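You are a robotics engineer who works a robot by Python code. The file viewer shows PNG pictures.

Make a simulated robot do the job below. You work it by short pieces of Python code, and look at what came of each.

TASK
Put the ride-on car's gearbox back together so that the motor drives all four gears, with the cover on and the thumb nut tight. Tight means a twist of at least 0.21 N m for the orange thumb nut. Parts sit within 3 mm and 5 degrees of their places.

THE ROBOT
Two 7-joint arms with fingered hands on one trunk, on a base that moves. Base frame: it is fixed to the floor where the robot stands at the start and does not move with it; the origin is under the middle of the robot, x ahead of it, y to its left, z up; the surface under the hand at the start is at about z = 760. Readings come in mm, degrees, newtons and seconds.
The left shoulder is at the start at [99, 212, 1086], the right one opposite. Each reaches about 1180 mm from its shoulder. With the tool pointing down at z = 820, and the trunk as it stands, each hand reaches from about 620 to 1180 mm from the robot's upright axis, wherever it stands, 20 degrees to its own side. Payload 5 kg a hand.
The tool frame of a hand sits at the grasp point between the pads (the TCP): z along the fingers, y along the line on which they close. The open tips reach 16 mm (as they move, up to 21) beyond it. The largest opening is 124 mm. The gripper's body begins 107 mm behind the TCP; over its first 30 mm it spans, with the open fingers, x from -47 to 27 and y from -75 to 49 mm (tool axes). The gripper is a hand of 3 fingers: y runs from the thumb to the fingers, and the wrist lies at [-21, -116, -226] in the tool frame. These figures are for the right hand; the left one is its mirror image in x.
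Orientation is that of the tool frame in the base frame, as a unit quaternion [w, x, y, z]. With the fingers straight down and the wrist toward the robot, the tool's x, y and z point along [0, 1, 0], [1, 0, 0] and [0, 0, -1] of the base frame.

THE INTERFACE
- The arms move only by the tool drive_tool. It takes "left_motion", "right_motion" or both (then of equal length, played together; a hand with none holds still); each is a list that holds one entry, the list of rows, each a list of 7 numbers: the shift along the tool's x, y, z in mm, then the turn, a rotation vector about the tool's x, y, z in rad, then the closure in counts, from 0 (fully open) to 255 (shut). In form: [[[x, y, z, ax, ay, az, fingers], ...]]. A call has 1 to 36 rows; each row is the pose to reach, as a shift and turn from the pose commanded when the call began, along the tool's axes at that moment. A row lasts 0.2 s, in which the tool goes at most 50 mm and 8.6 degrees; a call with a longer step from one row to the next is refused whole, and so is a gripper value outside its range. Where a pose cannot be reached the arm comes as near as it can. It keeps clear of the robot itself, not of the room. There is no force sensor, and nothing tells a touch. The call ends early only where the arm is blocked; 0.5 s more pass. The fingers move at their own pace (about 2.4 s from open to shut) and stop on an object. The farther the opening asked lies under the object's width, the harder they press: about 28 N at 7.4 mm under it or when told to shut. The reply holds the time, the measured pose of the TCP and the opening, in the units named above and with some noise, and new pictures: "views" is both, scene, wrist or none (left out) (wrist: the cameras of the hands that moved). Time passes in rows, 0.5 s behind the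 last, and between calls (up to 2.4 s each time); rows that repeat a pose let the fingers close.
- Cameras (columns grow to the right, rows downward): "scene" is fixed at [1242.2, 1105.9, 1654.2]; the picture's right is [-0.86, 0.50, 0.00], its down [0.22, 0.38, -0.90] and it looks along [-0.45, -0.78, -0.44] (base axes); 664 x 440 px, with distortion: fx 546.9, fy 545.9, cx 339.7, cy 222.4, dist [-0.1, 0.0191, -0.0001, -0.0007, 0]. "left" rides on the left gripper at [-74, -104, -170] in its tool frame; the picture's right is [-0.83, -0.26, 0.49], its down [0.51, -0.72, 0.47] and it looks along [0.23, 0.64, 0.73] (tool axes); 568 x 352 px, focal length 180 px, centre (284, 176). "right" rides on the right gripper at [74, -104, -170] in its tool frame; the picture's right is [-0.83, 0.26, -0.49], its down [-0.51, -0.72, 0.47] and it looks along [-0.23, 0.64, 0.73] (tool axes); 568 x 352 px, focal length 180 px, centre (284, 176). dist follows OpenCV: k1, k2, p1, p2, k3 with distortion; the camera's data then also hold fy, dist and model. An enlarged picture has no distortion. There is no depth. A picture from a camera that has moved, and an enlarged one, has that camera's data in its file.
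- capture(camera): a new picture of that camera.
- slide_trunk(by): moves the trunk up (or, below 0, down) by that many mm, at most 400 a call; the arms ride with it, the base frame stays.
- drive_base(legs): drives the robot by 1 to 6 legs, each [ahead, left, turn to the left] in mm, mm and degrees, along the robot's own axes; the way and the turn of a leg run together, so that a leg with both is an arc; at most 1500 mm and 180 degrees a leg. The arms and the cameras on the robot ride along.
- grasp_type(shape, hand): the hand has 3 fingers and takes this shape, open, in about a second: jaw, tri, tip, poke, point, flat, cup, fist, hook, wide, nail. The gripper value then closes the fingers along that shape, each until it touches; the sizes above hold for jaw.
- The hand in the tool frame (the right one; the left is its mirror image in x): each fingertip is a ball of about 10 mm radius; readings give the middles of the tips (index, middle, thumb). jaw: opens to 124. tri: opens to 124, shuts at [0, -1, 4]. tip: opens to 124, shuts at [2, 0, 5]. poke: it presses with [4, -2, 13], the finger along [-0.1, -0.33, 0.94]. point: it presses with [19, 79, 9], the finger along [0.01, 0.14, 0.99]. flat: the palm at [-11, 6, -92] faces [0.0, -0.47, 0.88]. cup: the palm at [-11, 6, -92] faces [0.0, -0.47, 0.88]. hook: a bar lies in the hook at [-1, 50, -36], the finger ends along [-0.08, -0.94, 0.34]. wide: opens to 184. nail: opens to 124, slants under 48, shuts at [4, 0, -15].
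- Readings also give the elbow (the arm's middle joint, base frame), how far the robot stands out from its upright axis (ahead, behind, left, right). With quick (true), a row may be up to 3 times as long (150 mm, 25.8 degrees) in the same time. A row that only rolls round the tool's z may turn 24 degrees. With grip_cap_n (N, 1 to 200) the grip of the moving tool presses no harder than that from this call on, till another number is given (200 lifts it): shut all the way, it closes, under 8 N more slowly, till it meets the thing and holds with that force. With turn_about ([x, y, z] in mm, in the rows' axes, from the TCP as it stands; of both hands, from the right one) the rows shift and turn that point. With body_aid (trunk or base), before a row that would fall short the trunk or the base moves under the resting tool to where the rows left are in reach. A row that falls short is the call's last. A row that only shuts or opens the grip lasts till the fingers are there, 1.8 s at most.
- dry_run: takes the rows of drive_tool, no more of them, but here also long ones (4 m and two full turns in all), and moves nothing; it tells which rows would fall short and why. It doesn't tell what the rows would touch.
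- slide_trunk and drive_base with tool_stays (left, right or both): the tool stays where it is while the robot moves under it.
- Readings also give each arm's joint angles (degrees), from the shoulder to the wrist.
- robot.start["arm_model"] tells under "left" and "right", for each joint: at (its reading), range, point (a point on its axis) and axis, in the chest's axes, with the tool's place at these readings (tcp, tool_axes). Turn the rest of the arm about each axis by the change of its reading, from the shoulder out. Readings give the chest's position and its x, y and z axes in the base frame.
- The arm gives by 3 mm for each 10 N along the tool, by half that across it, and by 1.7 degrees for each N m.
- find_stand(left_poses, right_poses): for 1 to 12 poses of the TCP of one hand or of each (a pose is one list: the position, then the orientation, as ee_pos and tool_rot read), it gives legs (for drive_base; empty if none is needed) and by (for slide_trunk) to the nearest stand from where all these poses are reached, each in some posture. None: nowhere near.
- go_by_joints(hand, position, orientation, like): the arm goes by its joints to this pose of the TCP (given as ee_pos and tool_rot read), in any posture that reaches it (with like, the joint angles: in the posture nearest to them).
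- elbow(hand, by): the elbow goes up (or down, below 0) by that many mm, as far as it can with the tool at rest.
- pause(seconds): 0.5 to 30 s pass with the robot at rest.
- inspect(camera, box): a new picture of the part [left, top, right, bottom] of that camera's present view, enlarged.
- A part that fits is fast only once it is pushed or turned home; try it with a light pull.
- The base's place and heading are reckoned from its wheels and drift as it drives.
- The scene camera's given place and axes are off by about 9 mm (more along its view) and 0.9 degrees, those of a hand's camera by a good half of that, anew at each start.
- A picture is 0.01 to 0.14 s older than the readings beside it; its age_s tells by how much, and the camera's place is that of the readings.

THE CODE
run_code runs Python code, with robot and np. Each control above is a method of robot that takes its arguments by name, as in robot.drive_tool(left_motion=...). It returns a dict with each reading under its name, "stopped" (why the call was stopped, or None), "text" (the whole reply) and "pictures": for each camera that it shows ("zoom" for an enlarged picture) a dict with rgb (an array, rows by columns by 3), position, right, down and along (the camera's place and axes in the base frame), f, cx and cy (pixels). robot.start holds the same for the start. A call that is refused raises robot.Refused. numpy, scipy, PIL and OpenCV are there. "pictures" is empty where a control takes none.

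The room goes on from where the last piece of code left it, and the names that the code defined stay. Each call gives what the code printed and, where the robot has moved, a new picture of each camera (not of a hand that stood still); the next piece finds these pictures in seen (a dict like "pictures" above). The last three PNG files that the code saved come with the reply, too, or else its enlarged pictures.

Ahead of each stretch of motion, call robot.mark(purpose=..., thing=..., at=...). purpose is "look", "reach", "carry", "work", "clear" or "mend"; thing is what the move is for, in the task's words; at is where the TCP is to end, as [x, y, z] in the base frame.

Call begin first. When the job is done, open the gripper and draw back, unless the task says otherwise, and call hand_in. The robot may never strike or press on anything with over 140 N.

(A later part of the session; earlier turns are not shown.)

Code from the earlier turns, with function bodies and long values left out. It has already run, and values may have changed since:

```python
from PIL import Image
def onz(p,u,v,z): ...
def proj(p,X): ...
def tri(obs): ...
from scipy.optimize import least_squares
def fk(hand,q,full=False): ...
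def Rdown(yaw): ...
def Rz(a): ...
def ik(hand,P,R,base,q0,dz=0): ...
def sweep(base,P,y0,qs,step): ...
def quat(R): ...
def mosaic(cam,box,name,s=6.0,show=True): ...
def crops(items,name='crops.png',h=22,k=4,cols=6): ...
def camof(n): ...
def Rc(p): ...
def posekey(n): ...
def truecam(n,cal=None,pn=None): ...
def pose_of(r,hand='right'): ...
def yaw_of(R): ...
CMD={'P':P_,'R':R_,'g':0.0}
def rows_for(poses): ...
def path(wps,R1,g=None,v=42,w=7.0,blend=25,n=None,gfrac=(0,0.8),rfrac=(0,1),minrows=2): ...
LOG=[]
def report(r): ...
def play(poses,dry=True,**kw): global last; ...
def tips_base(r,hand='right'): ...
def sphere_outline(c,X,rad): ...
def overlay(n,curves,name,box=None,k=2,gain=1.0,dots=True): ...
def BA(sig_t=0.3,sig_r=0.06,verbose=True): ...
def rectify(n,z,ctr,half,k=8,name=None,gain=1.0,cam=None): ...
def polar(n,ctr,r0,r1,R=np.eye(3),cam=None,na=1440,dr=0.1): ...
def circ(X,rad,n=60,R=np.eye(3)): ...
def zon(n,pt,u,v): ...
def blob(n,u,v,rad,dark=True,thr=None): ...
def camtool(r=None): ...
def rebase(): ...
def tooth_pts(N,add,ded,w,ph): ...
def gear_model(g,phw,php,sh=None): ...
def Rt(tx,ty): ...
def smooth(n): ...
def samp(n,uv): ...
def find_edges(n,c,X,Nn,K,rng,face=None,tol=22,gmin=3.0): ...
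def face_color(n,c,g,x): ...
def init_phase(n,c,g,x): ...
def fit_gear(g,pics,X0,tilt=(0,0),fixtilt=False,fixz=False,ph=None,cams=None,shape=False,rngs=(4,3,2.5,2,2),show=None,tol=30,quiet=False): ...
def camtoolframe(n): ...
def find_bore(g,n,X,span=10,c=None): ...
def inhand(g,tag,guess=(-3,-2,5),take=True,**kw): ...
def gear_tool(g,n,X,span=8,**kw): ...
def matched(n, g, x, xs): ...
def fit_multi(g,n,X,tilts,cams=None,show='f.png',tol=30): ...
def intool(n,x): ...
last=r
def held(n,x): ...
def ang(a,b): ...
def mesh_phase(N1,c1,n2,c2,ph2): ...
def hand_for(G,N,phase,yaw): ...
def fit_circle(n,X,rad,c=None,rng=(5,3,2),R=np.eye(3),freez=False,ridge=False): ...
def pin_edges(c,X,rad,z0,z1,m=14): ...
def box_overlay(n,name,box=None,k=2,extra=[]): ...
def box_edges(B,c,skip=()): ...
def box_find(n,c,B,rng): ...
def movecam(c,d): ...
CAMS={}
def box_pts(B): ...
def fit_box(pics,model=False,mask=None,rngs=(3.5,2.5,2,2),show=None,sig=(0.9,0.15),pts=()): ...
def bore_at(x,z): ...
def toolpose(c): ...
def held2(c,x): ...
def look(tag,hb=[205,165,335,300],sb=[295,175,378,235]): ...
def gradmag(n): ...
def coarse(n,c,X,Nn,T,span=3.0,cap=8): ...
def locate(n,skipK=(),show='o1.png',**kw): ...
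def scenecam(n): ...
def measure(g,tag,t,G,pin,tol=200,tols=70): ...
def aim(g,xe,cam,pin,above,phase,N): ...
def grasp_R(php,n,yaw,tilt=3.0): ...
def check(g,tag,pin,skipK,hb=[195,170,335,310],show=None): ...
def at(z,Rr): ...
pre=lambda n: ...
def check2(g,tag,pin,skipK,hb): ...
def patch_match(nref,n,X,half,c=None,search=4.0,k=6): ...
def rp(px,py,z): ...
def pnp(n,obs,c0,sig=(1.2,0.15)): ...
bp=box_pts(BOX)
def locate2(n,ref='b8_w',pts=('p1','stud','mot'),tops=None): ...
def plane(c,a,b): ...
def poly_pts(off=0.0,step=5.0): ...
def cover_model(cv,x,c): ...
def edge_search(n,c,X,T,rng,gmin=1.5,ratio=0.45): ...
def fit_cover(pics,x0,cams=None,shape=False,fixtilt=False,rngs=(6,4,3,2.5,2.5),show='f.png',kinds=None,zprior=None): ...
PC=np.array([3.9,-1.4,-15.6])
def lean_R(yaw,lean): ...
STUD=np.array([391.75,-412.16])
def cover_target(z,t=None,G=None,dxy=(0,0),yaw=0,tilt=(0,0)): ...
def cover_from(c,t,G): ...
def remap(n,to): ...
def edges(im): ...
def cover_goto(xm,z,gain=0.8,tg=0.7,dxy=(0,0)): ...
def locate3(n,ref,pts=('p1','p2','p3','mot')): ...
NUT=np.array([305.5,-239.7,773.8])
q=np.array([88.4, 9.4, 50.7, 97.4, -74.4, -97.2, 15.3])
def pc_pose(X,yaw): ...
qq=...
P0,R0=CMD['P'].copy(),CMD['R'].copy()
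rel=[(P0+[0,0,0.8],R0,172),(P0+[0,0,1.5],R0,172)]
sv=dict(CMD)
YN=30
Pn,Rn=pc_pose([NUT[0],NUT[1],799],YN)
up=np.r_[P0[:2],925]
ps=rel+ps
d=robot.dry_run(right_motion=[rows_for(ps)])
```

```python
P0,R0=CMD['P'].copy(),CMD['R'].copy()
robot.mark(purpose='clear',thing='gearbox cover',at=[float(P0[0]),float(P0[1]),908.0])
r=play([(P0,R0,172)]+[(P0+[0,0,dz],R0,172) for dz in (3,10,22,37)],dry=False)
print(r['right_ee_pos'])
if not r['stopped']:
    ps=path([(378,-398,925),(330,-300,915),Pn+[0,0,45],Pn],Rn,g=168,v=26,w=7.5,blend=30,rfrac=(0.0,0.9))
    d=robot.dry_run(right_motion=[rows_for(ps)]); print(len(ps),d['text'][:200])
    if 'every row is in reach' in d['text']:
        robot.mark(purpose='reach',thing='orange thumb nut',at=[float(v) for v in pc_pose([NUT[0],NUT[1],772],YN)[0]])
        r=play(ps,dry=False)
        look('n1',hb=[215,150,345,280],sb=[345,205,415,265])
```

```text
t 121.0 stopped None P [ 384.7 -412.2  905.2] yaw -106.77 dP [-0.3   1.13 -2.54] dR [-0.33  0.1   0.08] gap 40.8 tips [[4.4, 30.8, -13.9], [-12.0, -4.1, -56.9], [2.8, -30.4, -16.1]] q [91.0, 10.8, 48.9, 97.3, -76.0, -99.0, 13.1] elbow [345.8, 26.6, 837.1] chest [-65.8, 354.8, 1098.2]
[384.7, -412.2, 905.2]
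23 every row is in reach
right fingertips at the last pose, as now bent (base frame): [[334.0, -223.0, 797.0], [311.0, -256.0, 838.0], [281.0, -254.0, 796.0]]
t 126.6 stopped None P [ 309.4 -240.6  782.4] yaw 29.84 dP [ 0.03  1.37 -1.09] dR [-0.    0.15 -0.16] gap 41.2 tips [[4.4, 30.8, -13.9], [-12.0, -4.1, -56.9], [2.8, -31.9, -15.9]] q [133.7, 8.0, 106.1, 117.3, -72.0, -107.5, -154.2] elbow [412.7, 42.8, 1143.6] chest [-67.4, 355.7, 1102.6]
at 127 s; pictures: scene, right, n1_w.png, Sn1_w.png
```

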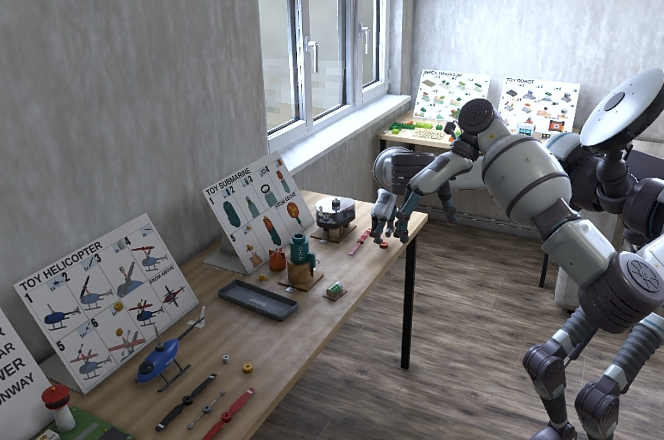

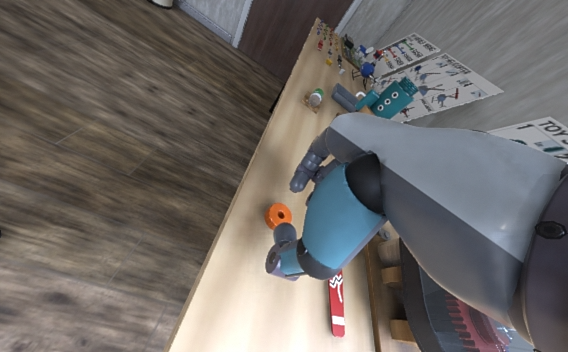

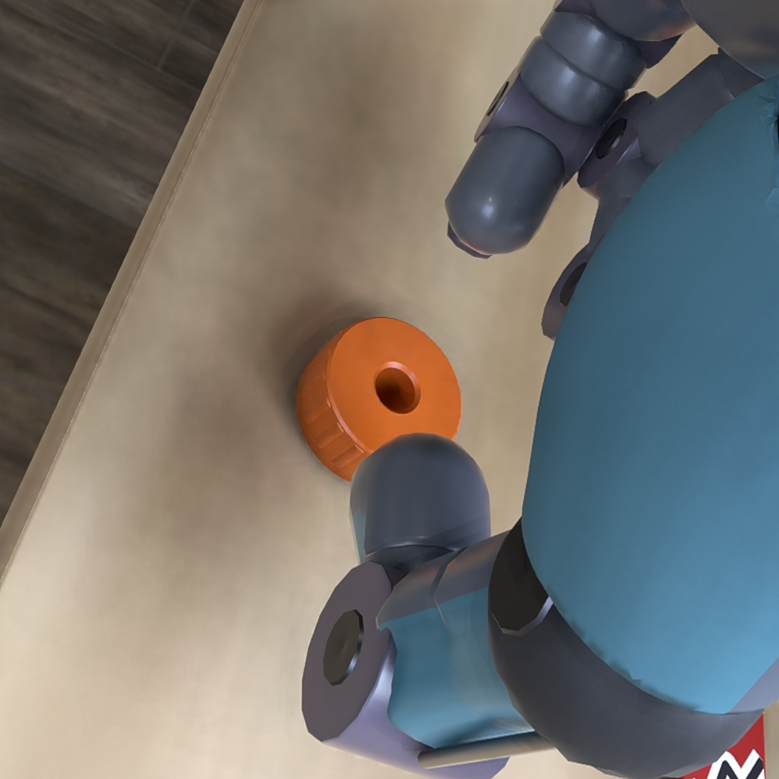

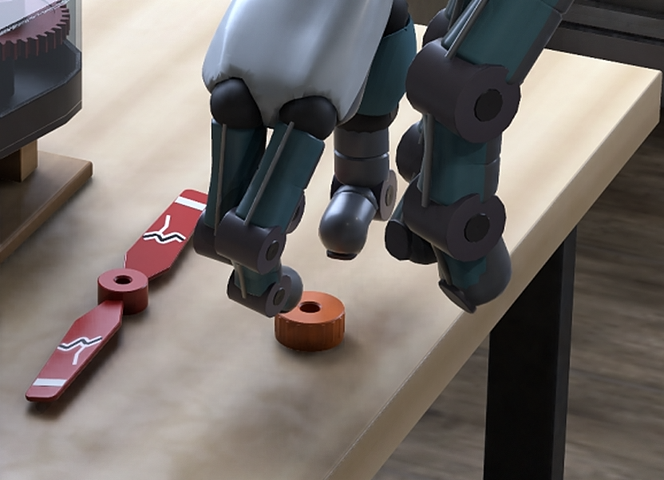

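```python
scenecam('Sn1_w'); c0=truecam('n1_w')
NV=dict(r=15.0,rb=4.6,h=14.0)
def nut_model(x,c,nv):
    R=Rt(*x[3:5]); o=R.T@(c['position']-x[:3]); e=circ(np.zeros(3),1,60); up=np.array([0,0,1.])
    X=np.vstack([e*nv['r'],e[::2]*nv['rb'],e*nv['r']-up*nv['h']]); N=np.vstack([e,-e[::2],e]); K=np.r_[[0]*60,[1]*30,[2]*60]; T=np.cross(up,N)
    facing=np.sum((o-X)*N,1)>0; vis=np.where(K==0,~facing,np.where(K==2,facing,True))
    return X@R.T+x[:3],T@R.T,K,vis
def fit_nut(pics,x0,cams,shape=(),fixtilt=True,rngs=(10,6,4,3,2.5),show='o1.png',zprior=0.001,mask=None):
    ks=list(shape); x=np.r_[x0,[NV[k] for k in ks]]; nvf=lambda x:{**NV,**dict(zip(ks,x[5:]))}
    for rng in rngs:
        ed={}
        for n in pics:
            X,T,K,vis=nut_model(x,cams[n],nvf(x)); E,n2,ok=edge_search(n,cams[n],X,T,rng); ok&=vis
            if mask: ok&=mask(n,E,K)
            ed[n]=(E,n2,ok)
        def f(x):
            r=[np.sum((proj(cams[n],nut_model(x,cams[n],nvf(x))[0][ok])-E[ok])*n2[ok],1) for n,(E,n2,ok) in ed.items()]
            return np.concatenate(r+[(x[3:5]-x0[3:5])*(100 if fixtilt else 0.05),[(x[2]-x0[2])*zprior],(x[5:]-[NV[k] for k in ks])*0.1])
        s=least_squares(f,x,loss='cauchy',f_scale=0.7); x=s.x
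    print('nut',pics,x,[int(e[2].sum()) for e in ed.values()],'med %.2f'%np.median(np.abs(s.fun)))
    if show:
        ims=[]
        for n in pics:
            X,T,K,vis=nut_model(x,cams[n],nvf(x)); u=proj(cams[n],X); ok=ed[n][2]; ctr=(u.max(0)+u.min(0))/2; h=(u.max(0)-u.min(0)).max()*0.75+6; W=750
            overlay(n,[u[ok],u[~ok]],show,box=[ctr[0]-h,ctr[1]-h,ctr[0]+h,ctr[1]+h],k=W/2/h); ims.append(np.array(Image.open(show))[:W-2,:W-2])
        Image.fromarray(np.hstack(ims)).save(show)
    return x
print(proj(c0,NUT),proj(CAMS['Sn1_w'],NUT))
cams={'n1_w':c0,'Sn1_w':CAMS['Sn1_w']}
f=lambda X:np.r_[proj(c0,X)-[398,387],proj(cams['Sn1_w'],X)-[310,306]]
s=least_squares(f,NUT); print(s.x,s.fun)
xn=fit_nut(['n1_w','Sn1_w'],np.r_[s.x,0,0],cams,shape=('r','rb','h'))
mosaic('scene',[305,185,368,235],'Sn1_g',s=10)
```

```text
[387.09 385.04] [308.7  307.31]
[ 305.95 -240.97  775.13] [-2.01 -0.23 -3.8  -2.39]
nut ['n1_w', 'Sn1_w'] [ 306.34 -241.18  773.96   -0.     -0.     15.01    4.42   12.57] [76, 40] med 0.34
at 127 s; pictures: o1.png, Sn1_g.png
```

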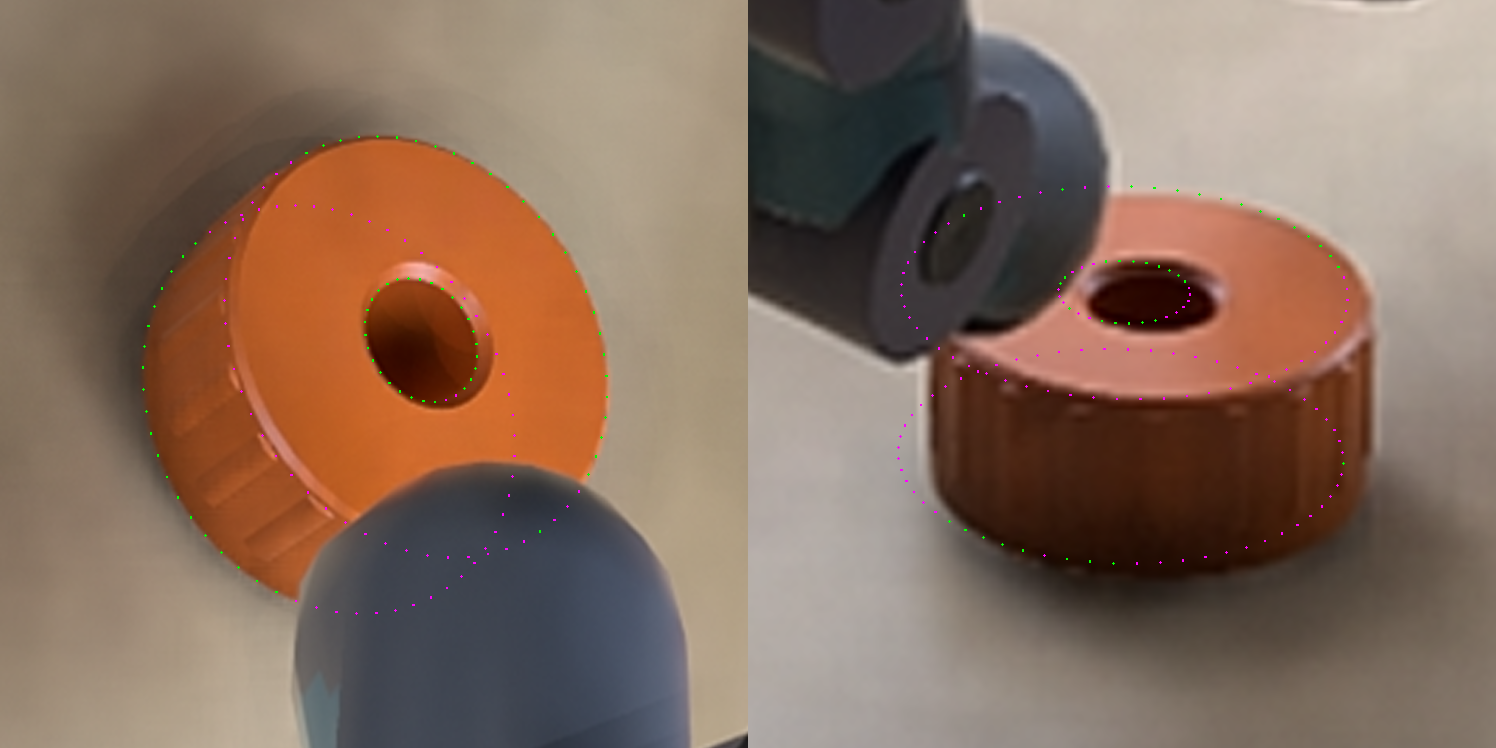

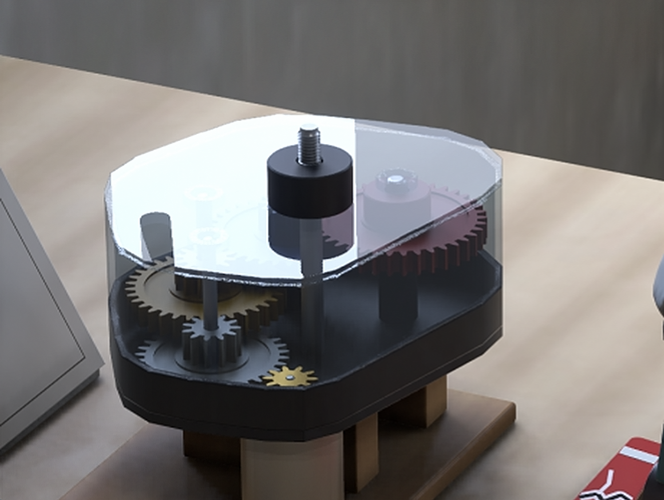

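```python
NV.update(r=15.0,rb=4.4,h=13.0)
xn=fit_nut(['n1_w'],xn[:5],cams,show=None,rngs=(4,3,2.5),mask=lambda n,E,K:K!=1); 
Pc_,Rc_=camtoolframe('n1_w'); pcw=Pc_+Rc_@PC; print('pinch centre now',pcw,'cmd',CMD['P']+CMD['R']@PC, 'read',pose_of(last)[0]+pose_of(last)[1]@PC)
# fingertip balls in the scene picture
tips=np.array([[4.4,30.8,-13.9],[2.8,-31.9,-15.9]]); W=Pc_+tips@Rc_.T; print(W)
cS=CAMS['Sn1_w']
def ball(c,X,r=10):
    d=X-c['position']; d/=np.linalg.norm(d); a=np.cross(d,[0,0,1.]); a/=np.linalg.norm(a); b=np.cross(d,a); t=np.linspace(0,2*np.pi,40); return proj(c,X+r*(np.outer(np.cos(t),a)+np.outer(np.sin(t),b)))
overlay('Sn1_w',[ball(cS,W[0]),ball(cS,W[1]),proj(cS,circ(xn[:3],15,48))],'o1.png',box=[210,180,410,370],k=5)
```

```text
nut ['n1_w'] [ 307.13 -241.21  773.11    0.     -0.  ] [50] med 0.18
pinch centre now [ 305.23 -239.52  800.  ] cmd [ 305.5 -239.7  799. ] read [ 305.58 -238.32  797.92]
[[ 332.97 -223.07  799.88]
 [ 279.32 -255.61  798.8 ]]
at 127 s; pictures: o1.png
```

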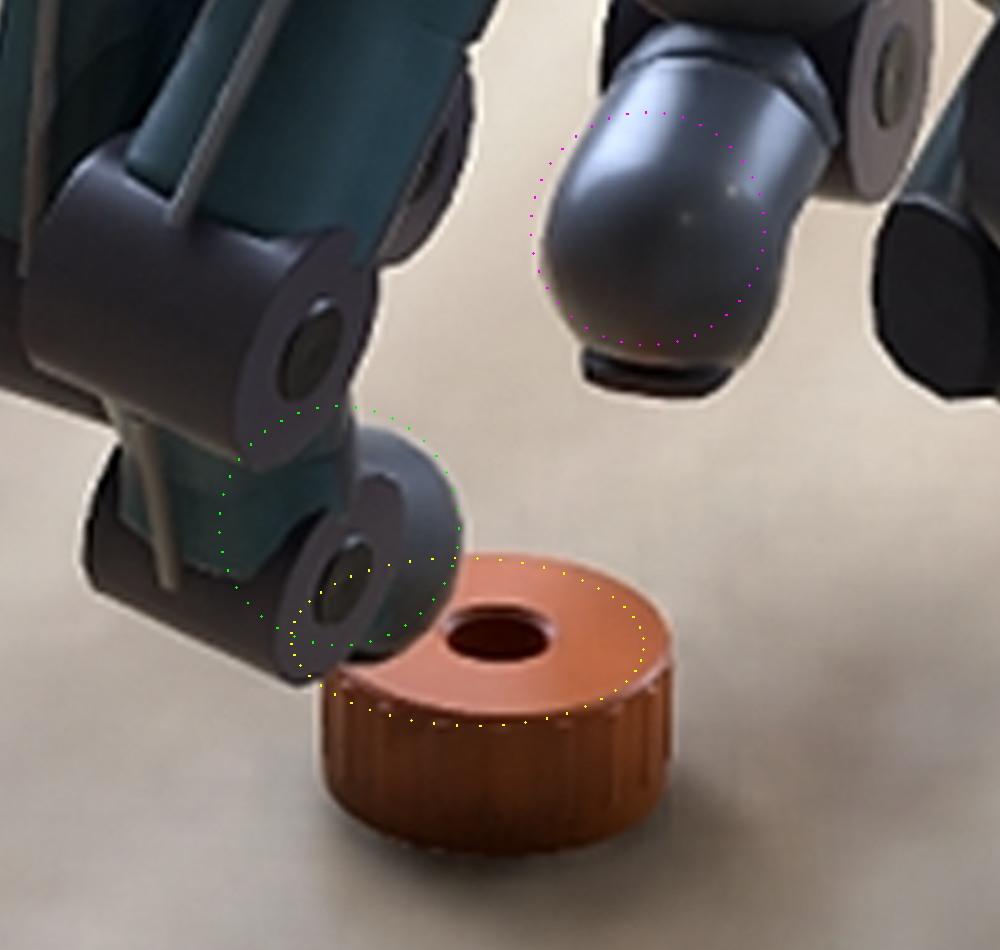

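```python
NV.update(r=14.8,rb=4.35,h=13.0)
P0,R0=CMD['P'].copy(),CMD['R'].copy(); d=np.array([0.3,-1.3,-26.8])
ps=[(P0+np.r_[d[:2]*min(1,t*2.5),d[2]*t],R0,168) for t in (0.2,0.5,0.78,0.94,1.0)]
r=play(ps,dry=False)
look('n2',hb=[235,150,345,260],sb=[350,215,410,260])
scenecam('Sn2_w'); c0=truecam('n2_w'); cams={'n2_w':c0,'Sn2_w':CAMS['Sn2_w']}
f=lambda X:proj(c0,np.r_[X,774.5])
xn=fit_nut(['n2_w'],np.r_[305.5,-241,774.5,0,0],cams,rngs=(14,9,6,4,3,2.5),mask=lambda n,E,K:K!=1)
Pc_,Rc_=camtoolframe('n2_w'); print('pinch centre now',Pc_+Rc_@PC,'nut in tool',Rc_.T@(xn[:3]-Pc_))
```

```text
t 128.1 stopped None P [ 309.9 -242.2  755.7] yaw 29.84 dP [ 0.23  1.07 -0.99] dR [-0.    0.15 -0.16] gap 41.1 tips [[4.4, 30.8, -13.9], [-12.0, -4.1, -56.9], [2.8, -31.9, -15.9]] q [139.2, 11.7, 113.0, 116.1, -75.1, -98.0, -157.5] elbow [399.5, 14.5, 1188.8] chest [-66.5, 354.6, 1105.0]
nut ['n2_w'] [ 306.54 -240.38  774.24    0.     -0.  ] [60] med 0.18
pinch centre now [ 306.44 -240.96  772.32] nut in tool [  4.36  -0.93 -17.5 ]
at 128 s; pictures: scene, right, n2_w.png, Sn2_w.png, o1.png
```

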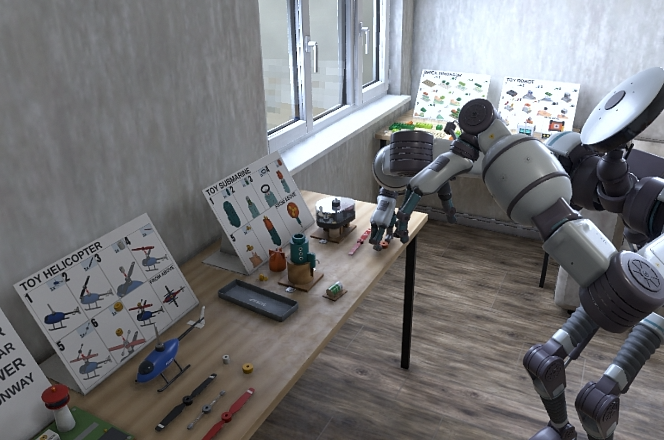

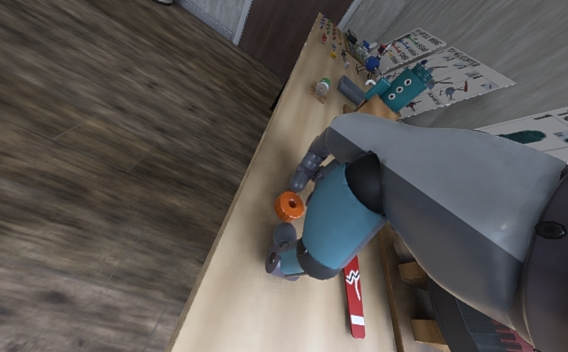

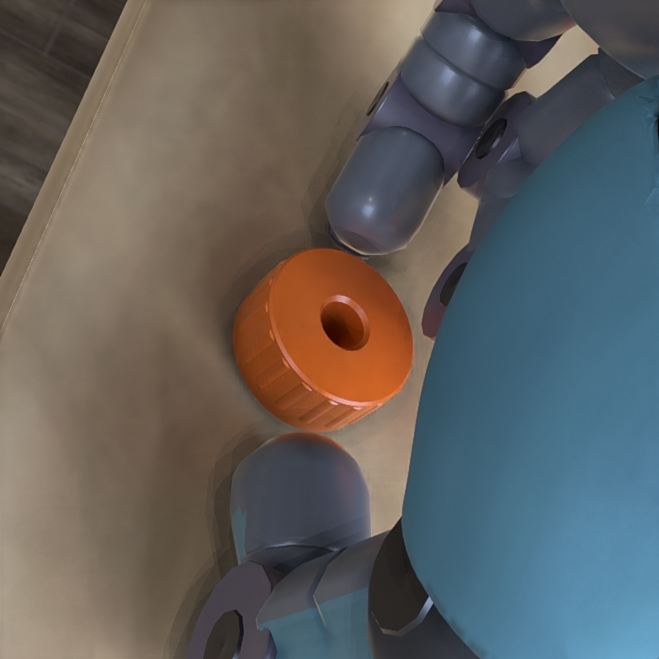

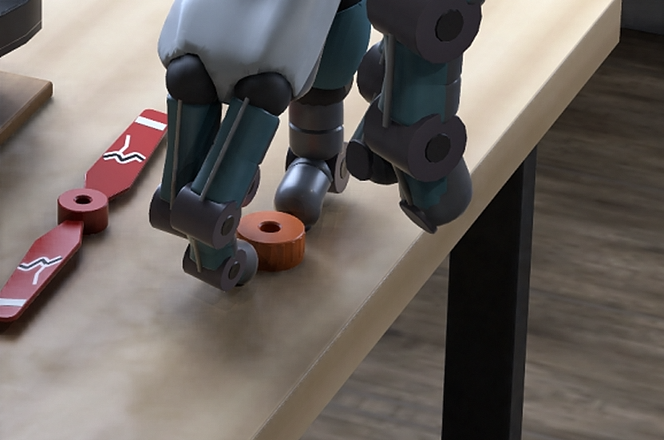

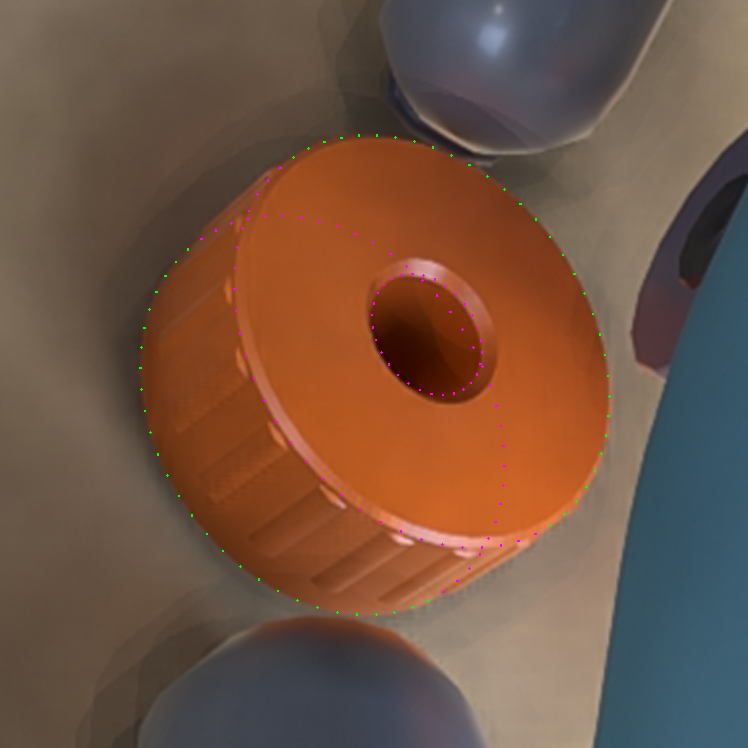

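```python
P0,R0=CMD['P'].copy(),CMD['R'].copy()
ps=[(P0,R0,255),(P0,R0,255)]+[(P0+[0,0,dz],R0,255) for dz in (4,12,20)]
robot.mark(purpose='carry',thing='orange thumb nut',at=[float(v) for v in pc_pose(np.r_[STUD,905],45)[0]])
r=play(ps,dry=False,grip_cap_n=15)
look('n3',hb=[235,150,345,260],sb=[350,205,410,260])
scenecam('Sn3_w'); c0=truecam('n3_w'); cams={'n3_w':c0,'Sn3_w':CAMS['Sn3_w']}
Pc_,Rc_=camtoolframe('n3_w')
xn3=fit_nut(['n3_w'],np.r_[Pc_+Rc_@[4.2,-1.5,-17.5],0,0],cams,rngs=(14,9,6,4,3,2.5),mask=lambda n,E,K:K!=1,fixtilt=False)
print('pinch centre now',Pc_+Rc_@PC,'nut in tool',Rc_.T@(xn3[:3]-Pc_))
```

```text
t 130.3 stopped None P [ 309.4 -242.8  776.1] yaw 29.84 dP [-0.27  0.47 -0.59] dR [-0.    0.15 -0.16] gap 21.6 tips [[4.8, 19.2, -14.0], [-13.2, -4.5, -70.6], [3.5, -23.6, -16.1]] q [144.6, 12.3, 112.6, 116.9, -79.1, -95.2, -157.6] elbow [390.8, 8.1, 1223.1] chest [-65.8, 354.9, 1099.7]
nut ['n3_w'] [ 304.73 -241.42  793.35    0.03   -0.38] [43] med 0.09
pinch centre now [ 306.52 -241.57  791.66] nut in tool [  4.91  -2.79 -17.35]
at 130 s; pictures: scene, right, n3_w.png, Sn3_w.png, o1.png
```

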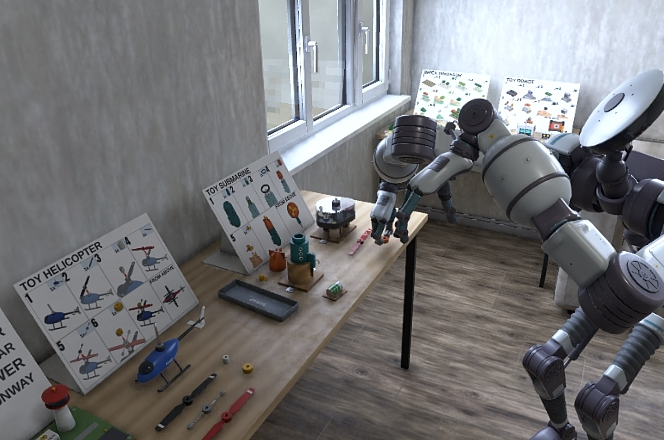

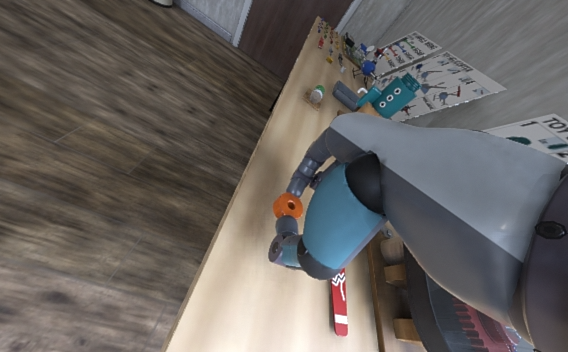

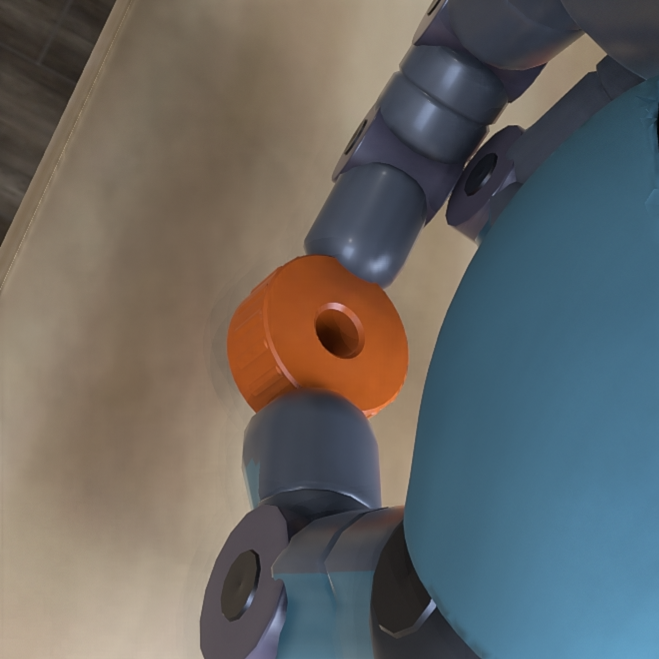

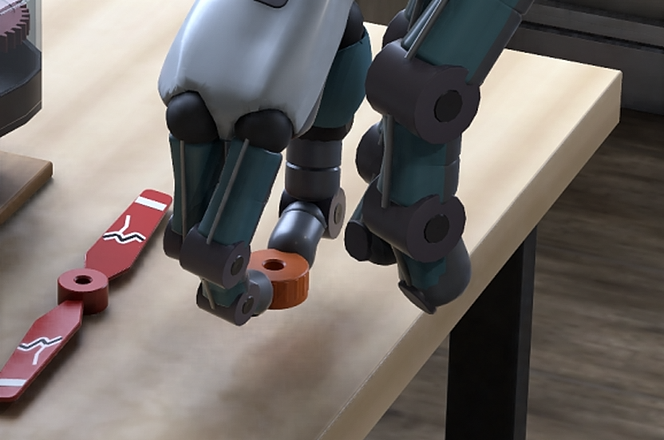

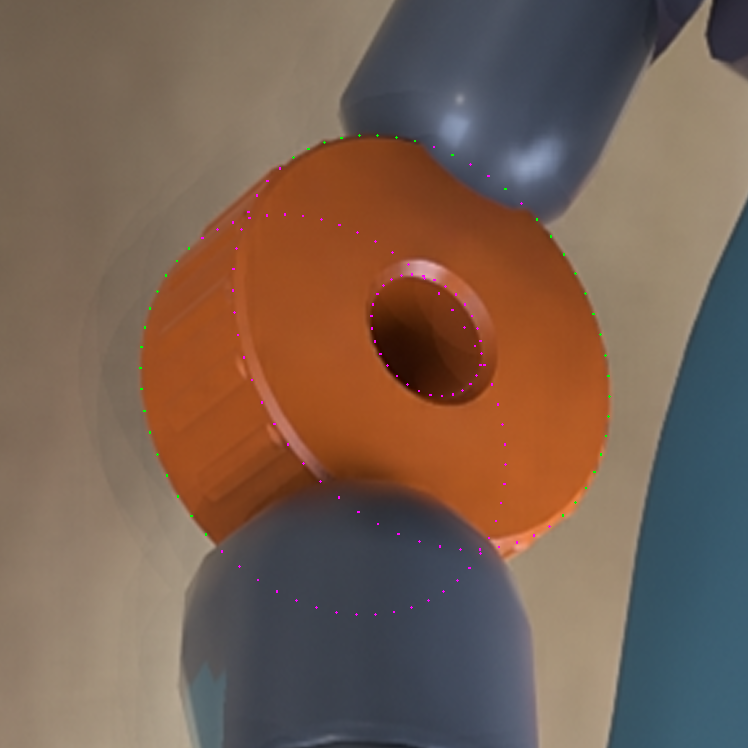

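```python
tn=np.array([4.91,-2.79,-17.35]); print('cmd-camtied',CMD['P']-Pc_)
def nut_pose(z,yaw,dxy=(0,0)): R=grasp_R(0,0,yaw); return np.r_[STUD+dxy,z]-R@tn,R
YS=45
Ph,Rh=nut_pose(920,YS)
ps=path([(318,-262,885),(375,-380,925),Ph+[0,0,8],Ph],Rh,v=30,w=6,blend=45)
for P,R,g in ps: print(np.round(P),round(yaw_of(R)))
print(robot.dry_run(right_motion=[rows_for(ps)])['text'])
st=[(*nut_pose(905,y),255) for y in np.arange(YS,-200,-15)]
d=robot.dry_run(right_motion=[rows_for(ps+st)]); print(len(ps),d['text'])
```

```text
cmd-camtied [-0.67  0.58  0.55]
[ 310. -245.  786.] 31
[ 312. -248.  807.] 32
[ 314. -253.  834.] 33
[ 317. -260.  861.] 35
[ 325. -275.  883.] 36
[ 335. -297.  897.] 37
[ 347. -321.  905.] 39
[ 358. -346.  913.] 40
[ 371. -370.  919.] 42
[ 385. -394.  919.] 43
[ 396. -410.  911.] 44
[ 398. -413.  903.] 45
every row is in reach
right fingertips at the last pose, as now bent (base frame): [[408.0, -395.0, 916.0], [402.0, -427.0, 971.0], [379.0, -428.0, 916.0]]
12 right hand would fall short: row 26, 27, 28, 29 (row 26: joint 5, 7 at its end (1 is at the shoulder); short by 2.0 mm and 96.0 degrees; another posture of the arm reaches the last pose; with body_aid the robot looks for a place from which the rows are in reach)
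right fingertips at the last pose, as now bent (base frame): [[370.0, -406.0, 901.0], [401.0, -395.0, 956.0], [413.0, -415.0, 901.0]]
at 130 s; pictures: scene
```

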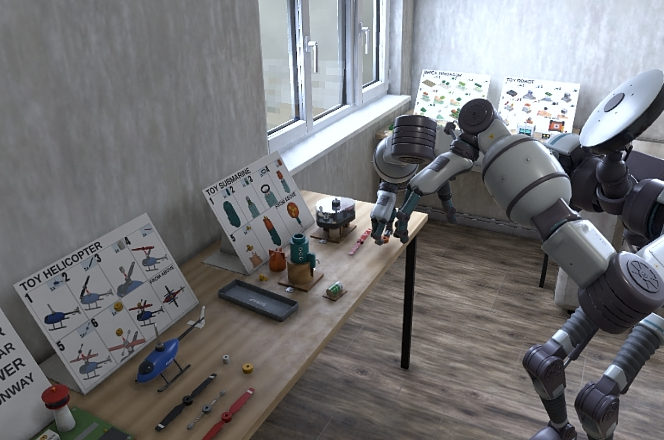

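```python
r=play(ps,dry=False)
look('n4',hb=[170,120,350,330],sb=[305,175,368,235])
print(r["right joints allow a turn about the tool's z of"])
```

```text
t 133.1 stopped None P [ 396.6 -414.9  900.9] yaw 44.71 dP [-1.23 -1.88 -1.92] dR [ 0.07  0.23 -0.28] gap 21.6 tips [[4.8, 19.2, -14.0], [-13.1, -2.0, -71.0], [3.5, -23.6, -16.1]] q [148.0, 25.4, 104.0, 78.0, -91.3, -104.5, -142.2] elbow [338.8, -91.8, 1238.5] chest [-67.2, 354.7, 1101.8]
[300.0, -40.0]
at 133 s; pictures: scene, right, n4_w.png, Sn4_w.png
```

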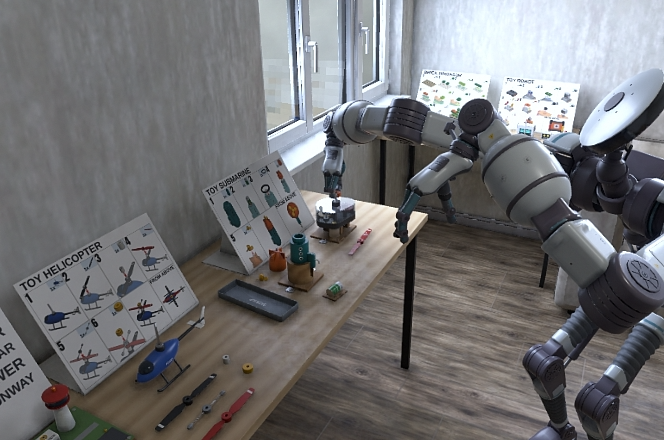

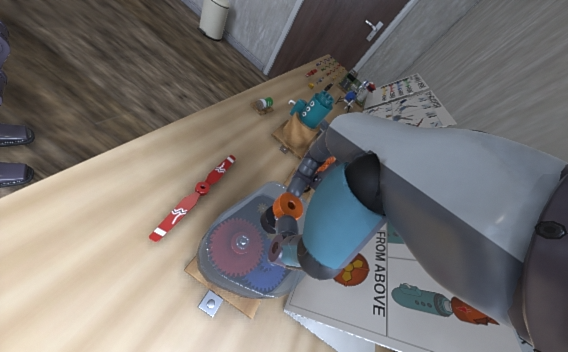

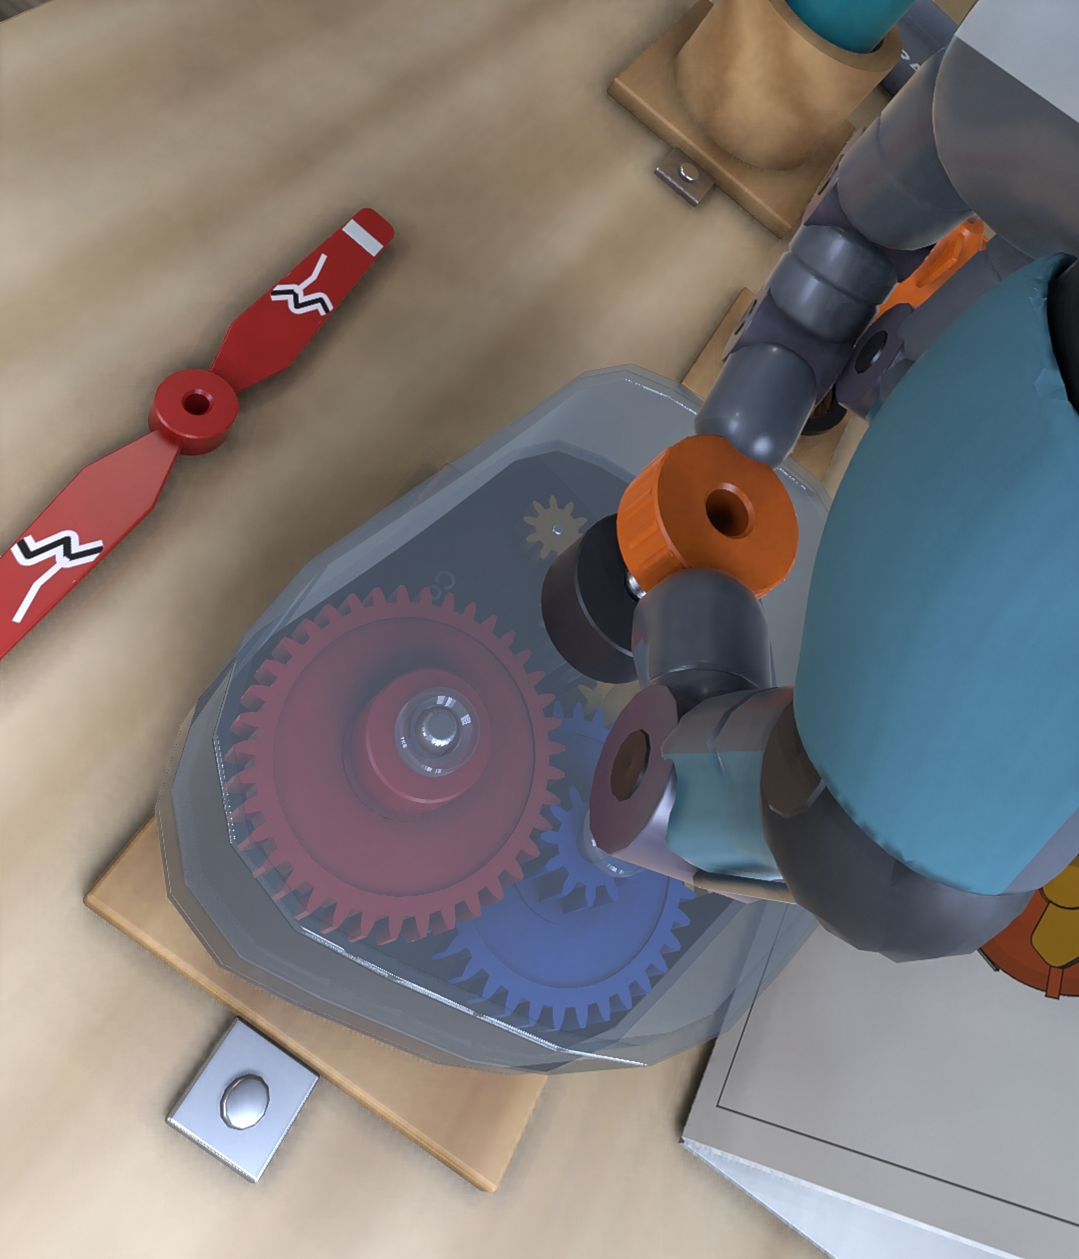

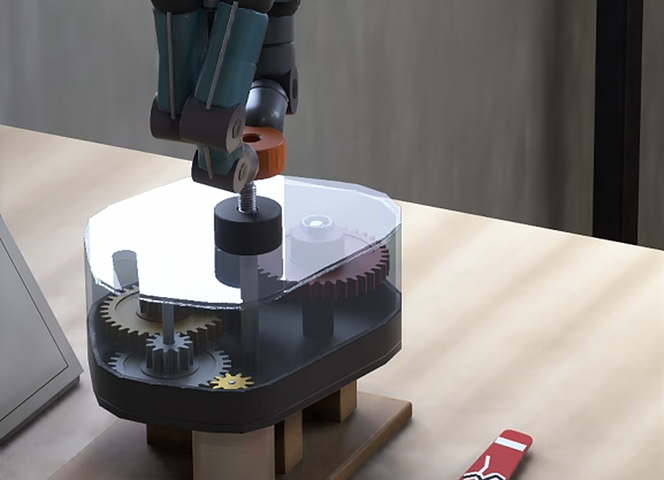

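```python
scenecam('Sn4_w'); c0=truecam('n4_w')
for k in ('p4','mot'): print(k,proj(c0,bp[k]))
XC=np.array([391.75,-412.16,888.6,0,0,0.])
xs=fit_cover(['Sn4_w'],XC,cams=CAMS,rngs=(4,3,2.5),show=None,kinds=[0,2,4],zprior=3,fixtilt=True)
obs=[(bp['p4'],np.array([437.5,728.]),0.7),(bp['mot'],np.array([556.5,529.]),0.7)]
c=pnp('n4_w',obs,c0)
crops([('n4_w','p4',437.5,728),('n4_w','mot',556.5,529)],h=30,k=8,cols=2)
xk=fit_cover(['n4_w'],XC,cams={'n4_w':c},rngs=(6,4,3,2.5),show='o2.png',fixtilt=True,zprior=1)
```

```text
p4 [430.31 715.11]
mot [550.   520.93]
cover ['Sn4_w'] [ 392.96 -409.66  888.64   -0.      0.      0.76] n [130] med 0.44 
n4_w pnp [ 0.11  2.36 -0.49  0.05  0.09  0.07] res [ 0.2 -0.2 -0.4  0.2]
cover ['n4_w'] [ 392.06 -412.66  887.11   -0.      0.      0.63] n [126] med 0.68
at 133 s; pictures: crops.png, o2.png
```

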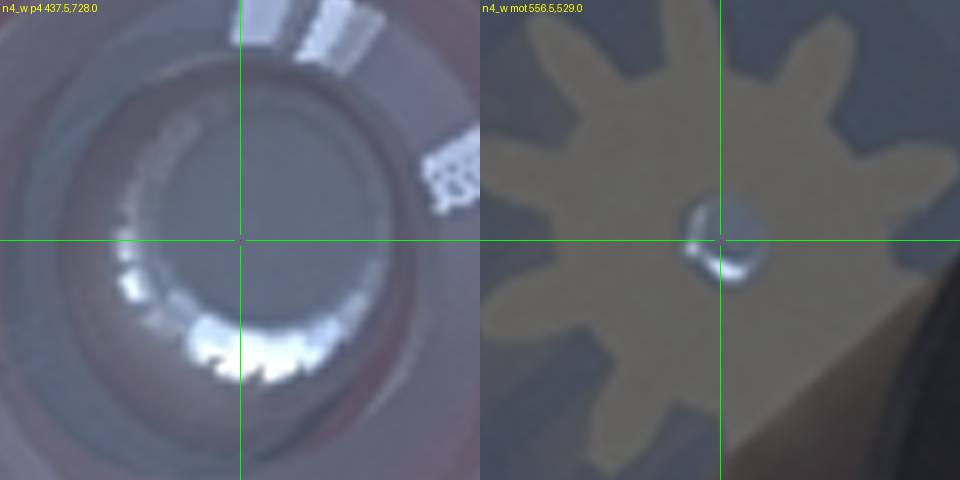

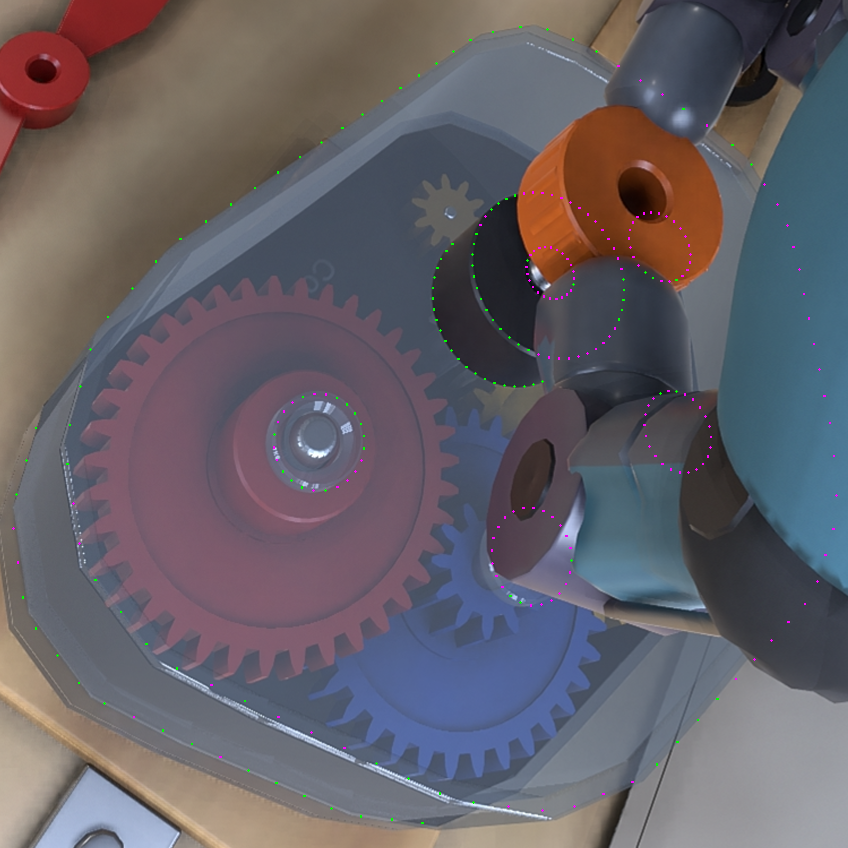

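```python
obs=[(bp['p4'],np.array([440.5,725.3]),0.5),(bp['mot'],np.array([557.8,528.]),0.5)]
c=pnp('n4_w',obs,c0); CAMS['n4_w']=c
xk=fit_cover(['n4_w','Sn4_w'],XC,cams=CAMS,rngs=(6,4,3,2.5),show=None,fixtilt=False)
xk2=fit_cover(['n4_w','Sn4_w'],xk,cams=CAMS,rngs=(3,2.5),show=None,fixtilt=True,kinds=[0,2])
P,R=toolpose(c); x0=np.r_[P+R@tn,0,0]; print('pred',x0)
xa=fit_nut(['n4_w'],x0,CAMS,rngs=(6,4,3,2.5),mask=lambda n,E,K:K!=1,fixtilt=False,show=None)
xb=fit_nut(['n4_w','Sn4_w'],xa,CAMS,rngs=(6,4,3,2.5),mask=lambda n,E,K:(K!=1)|(n[0]=='S'),fixtilt=False,shape=('r','h'),show='o1.png')
cS=CAMS['Sn4_w']
overlay('Sn4_w',[proj(cS,np.c_[np.tile(STUD,(50,1)),np.linspace(870,925,50)]),proj(cS,circ(xb[:3],14.8,48)),proj(cS,circ(bp['stud'],3.3,20)),proj(cS,circ(xk[:3],14.65,48))],'o2.png',box=[190,110,310,270],k=6)
```

```text
n4_w pnp [-0.71  2.04 -0.29  0.07  0.07  0.06] res [ 0.  -0.1 -0.1 -0. ]
cover ['n4_w', 'Sn4_w'] [ 391.34 -412.77  887.14   -0.26   -0.04    0.56] n [124, 198] med 0.64 
cover ['n4_w', 'Sn4_w'] [ 391.26 -412.64  887.15   -0.26   -0.04    0.61] n [45, 64] med 0.52 
pred [ 391.01 -411.42  918.38    0.      0.  ]
nut ['n4_w'] [ 390.84 -411.54  918.56    0.82   -0.27] [45] med 0.12
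nut ['n4_w', 'Sn4_w'] [ 389.77 -411.81  920.16    0.75    0.64   14.56   13.33] [45, 53] med 0.21
at 133 s; pictures: o1.png, o2.png
```

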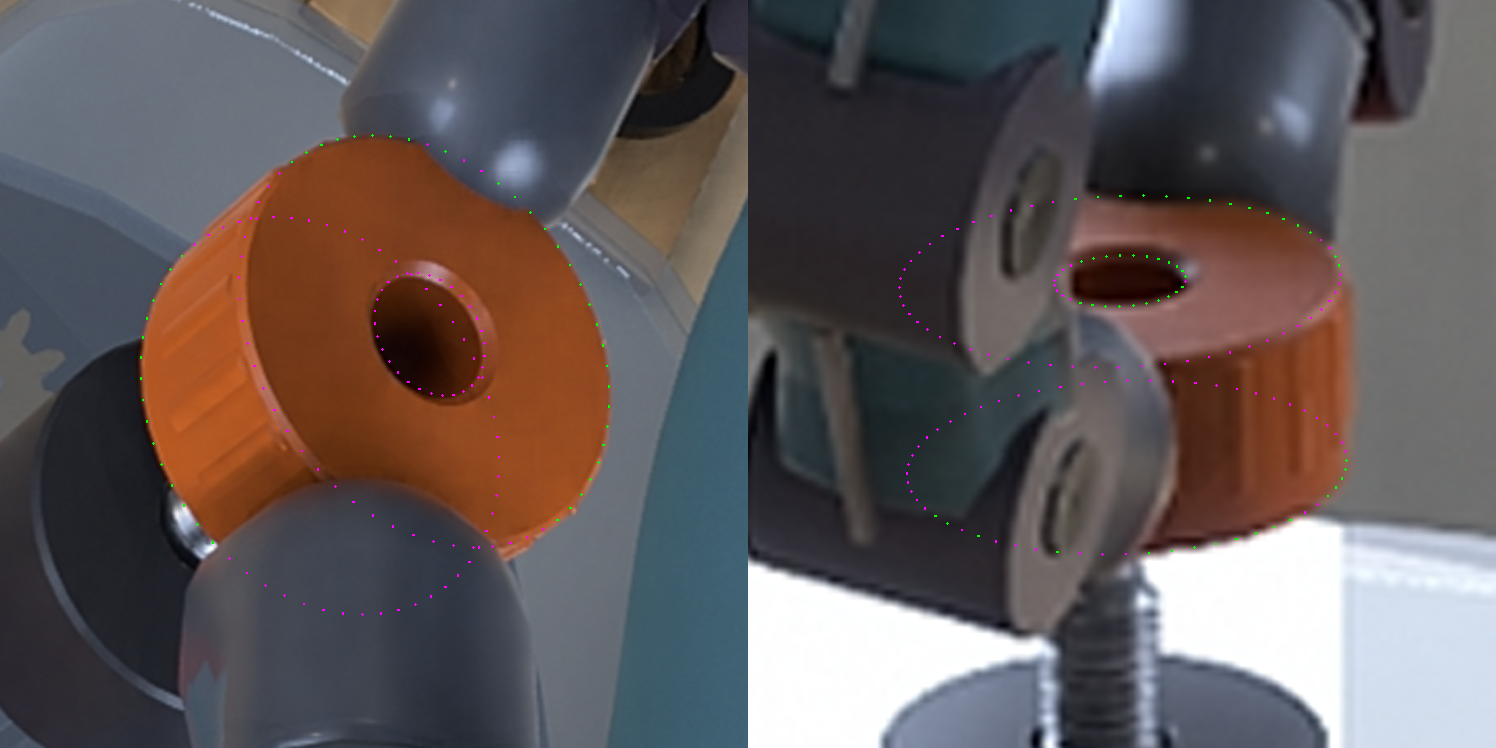

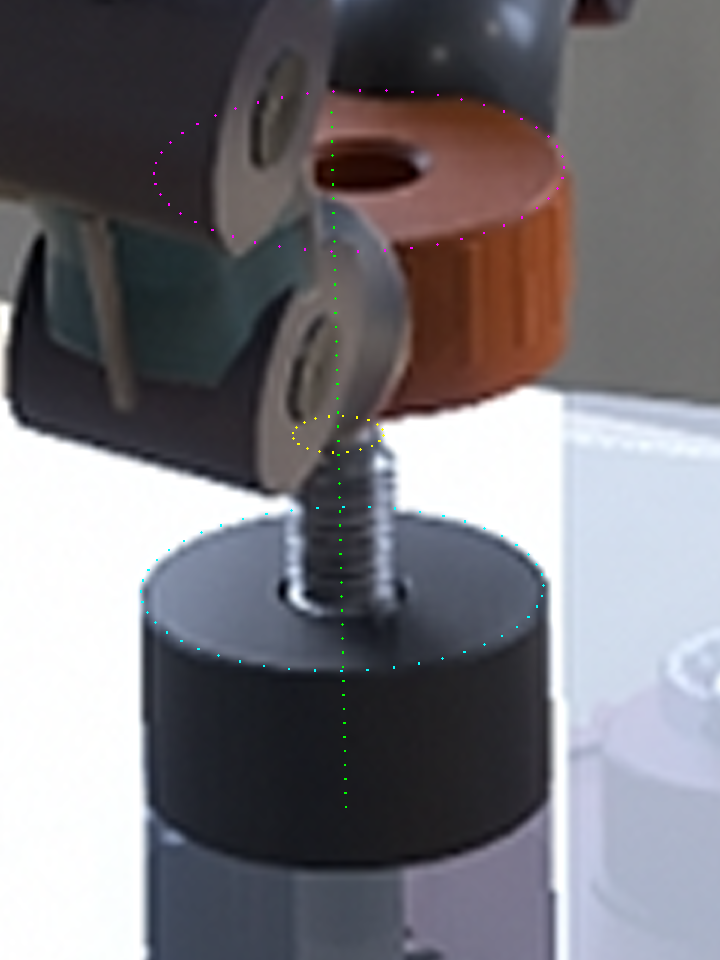

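```python
P0,R0=CMD['P'].copy(),CMD['R'].copy(); d=np.array([1.8,-0.7,-5.0])
r=play([(P0+d*[0.7,0.7,0.5],R0,255),(P0+d,R0,255)],dry=False)
look('n5',hb=[215,160,345,290],sb=[305,175,368,235])
def nut_meas(n,ref='n4_w',x0=None,show=True):
    scenecam('S'+n); c0=truecam(n); obs=[]
    for k,h in (('p4',6),('mot',8)):
        u,sc,dd=patch_match(ref,n,bp[k],h,c=c0,search=4.5,k=8); print(k,round(sc,2),dd[:2],end='; ')
        if sc>0.6: obs.append((bp[k],u,.5))
    c=CAMS[n]=pnp(n,obs,c0); P,R=toolpose(c)
    xa=fit_nut([n],np.r_[P+R@tn,0,0],CAMS,rngs=(8,6,4,3,2.5),mask=lambda n,E,K:K!=1,fixtilt=False,show=None); print('  in tool',R.T@(xa[:3]-P),'TCP',P,'cmd',CMD['P'])
    cS=CAMS['S'+n]
    if show: overlay('S'+n,[proj(cS,np.c_[np.tile(STUD,(50,1)),np.linspace(870,925,50)]),proj(cS,circ(xa[:3],NV['r'],48)),proj(cS,circ(xa[:3]-[0,0,NV['h']],NV['r'],48)),proj(cS,circ(np.r_[STUD,887.15],14.65,48))],'o2.png',box=[190,110,310,270],k=6)
    return xa
NV.update(r=14.55,h=13.1,rb=4.3); tn=np.array([5.5,-3.9,-19.3])
xa=nut_meas('n5_w')
```

```text
t 133.9 stopped None P [ 398.9 -414.3  897.4] yaw 44.72 dP [-0.73 -0.58 -0.42] dR [-0.01  0.02 -0.28] gap 21.6 tips [[4.8, 19.2, -14.0], [-13.1, -2.0, -71.0], [3.5, -23.6, -16.1]] q [147.6, 25.4, 104.4, 77.8, -90.8, -104.1, -142.1] elbow [338.4, -94.0, 1235.7] chest [-67.2, 354.6, 1101.8]
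p4 0.96 [ 1.44 -1.44]; mot 0.95 [ 1.45 -1.48]; n5_w pnp [-1.3   1.24 -0.09  0.06  0.02  0.01] res [-0.2 -0.   0.1 -0. ]
nut ['n5_w'] [ 391.64 -412.41  915.9     0.56    0.02] [45] med 0.10
  in tool [  5.85  -4.42 -19.77] TCP [ 399.6  -412.7   896.38] cmd [ 399.63 -413.72  897.82]
at 134 s; pictures: scene, right, n5_w.png, Sn5_w.png, o2.png
```

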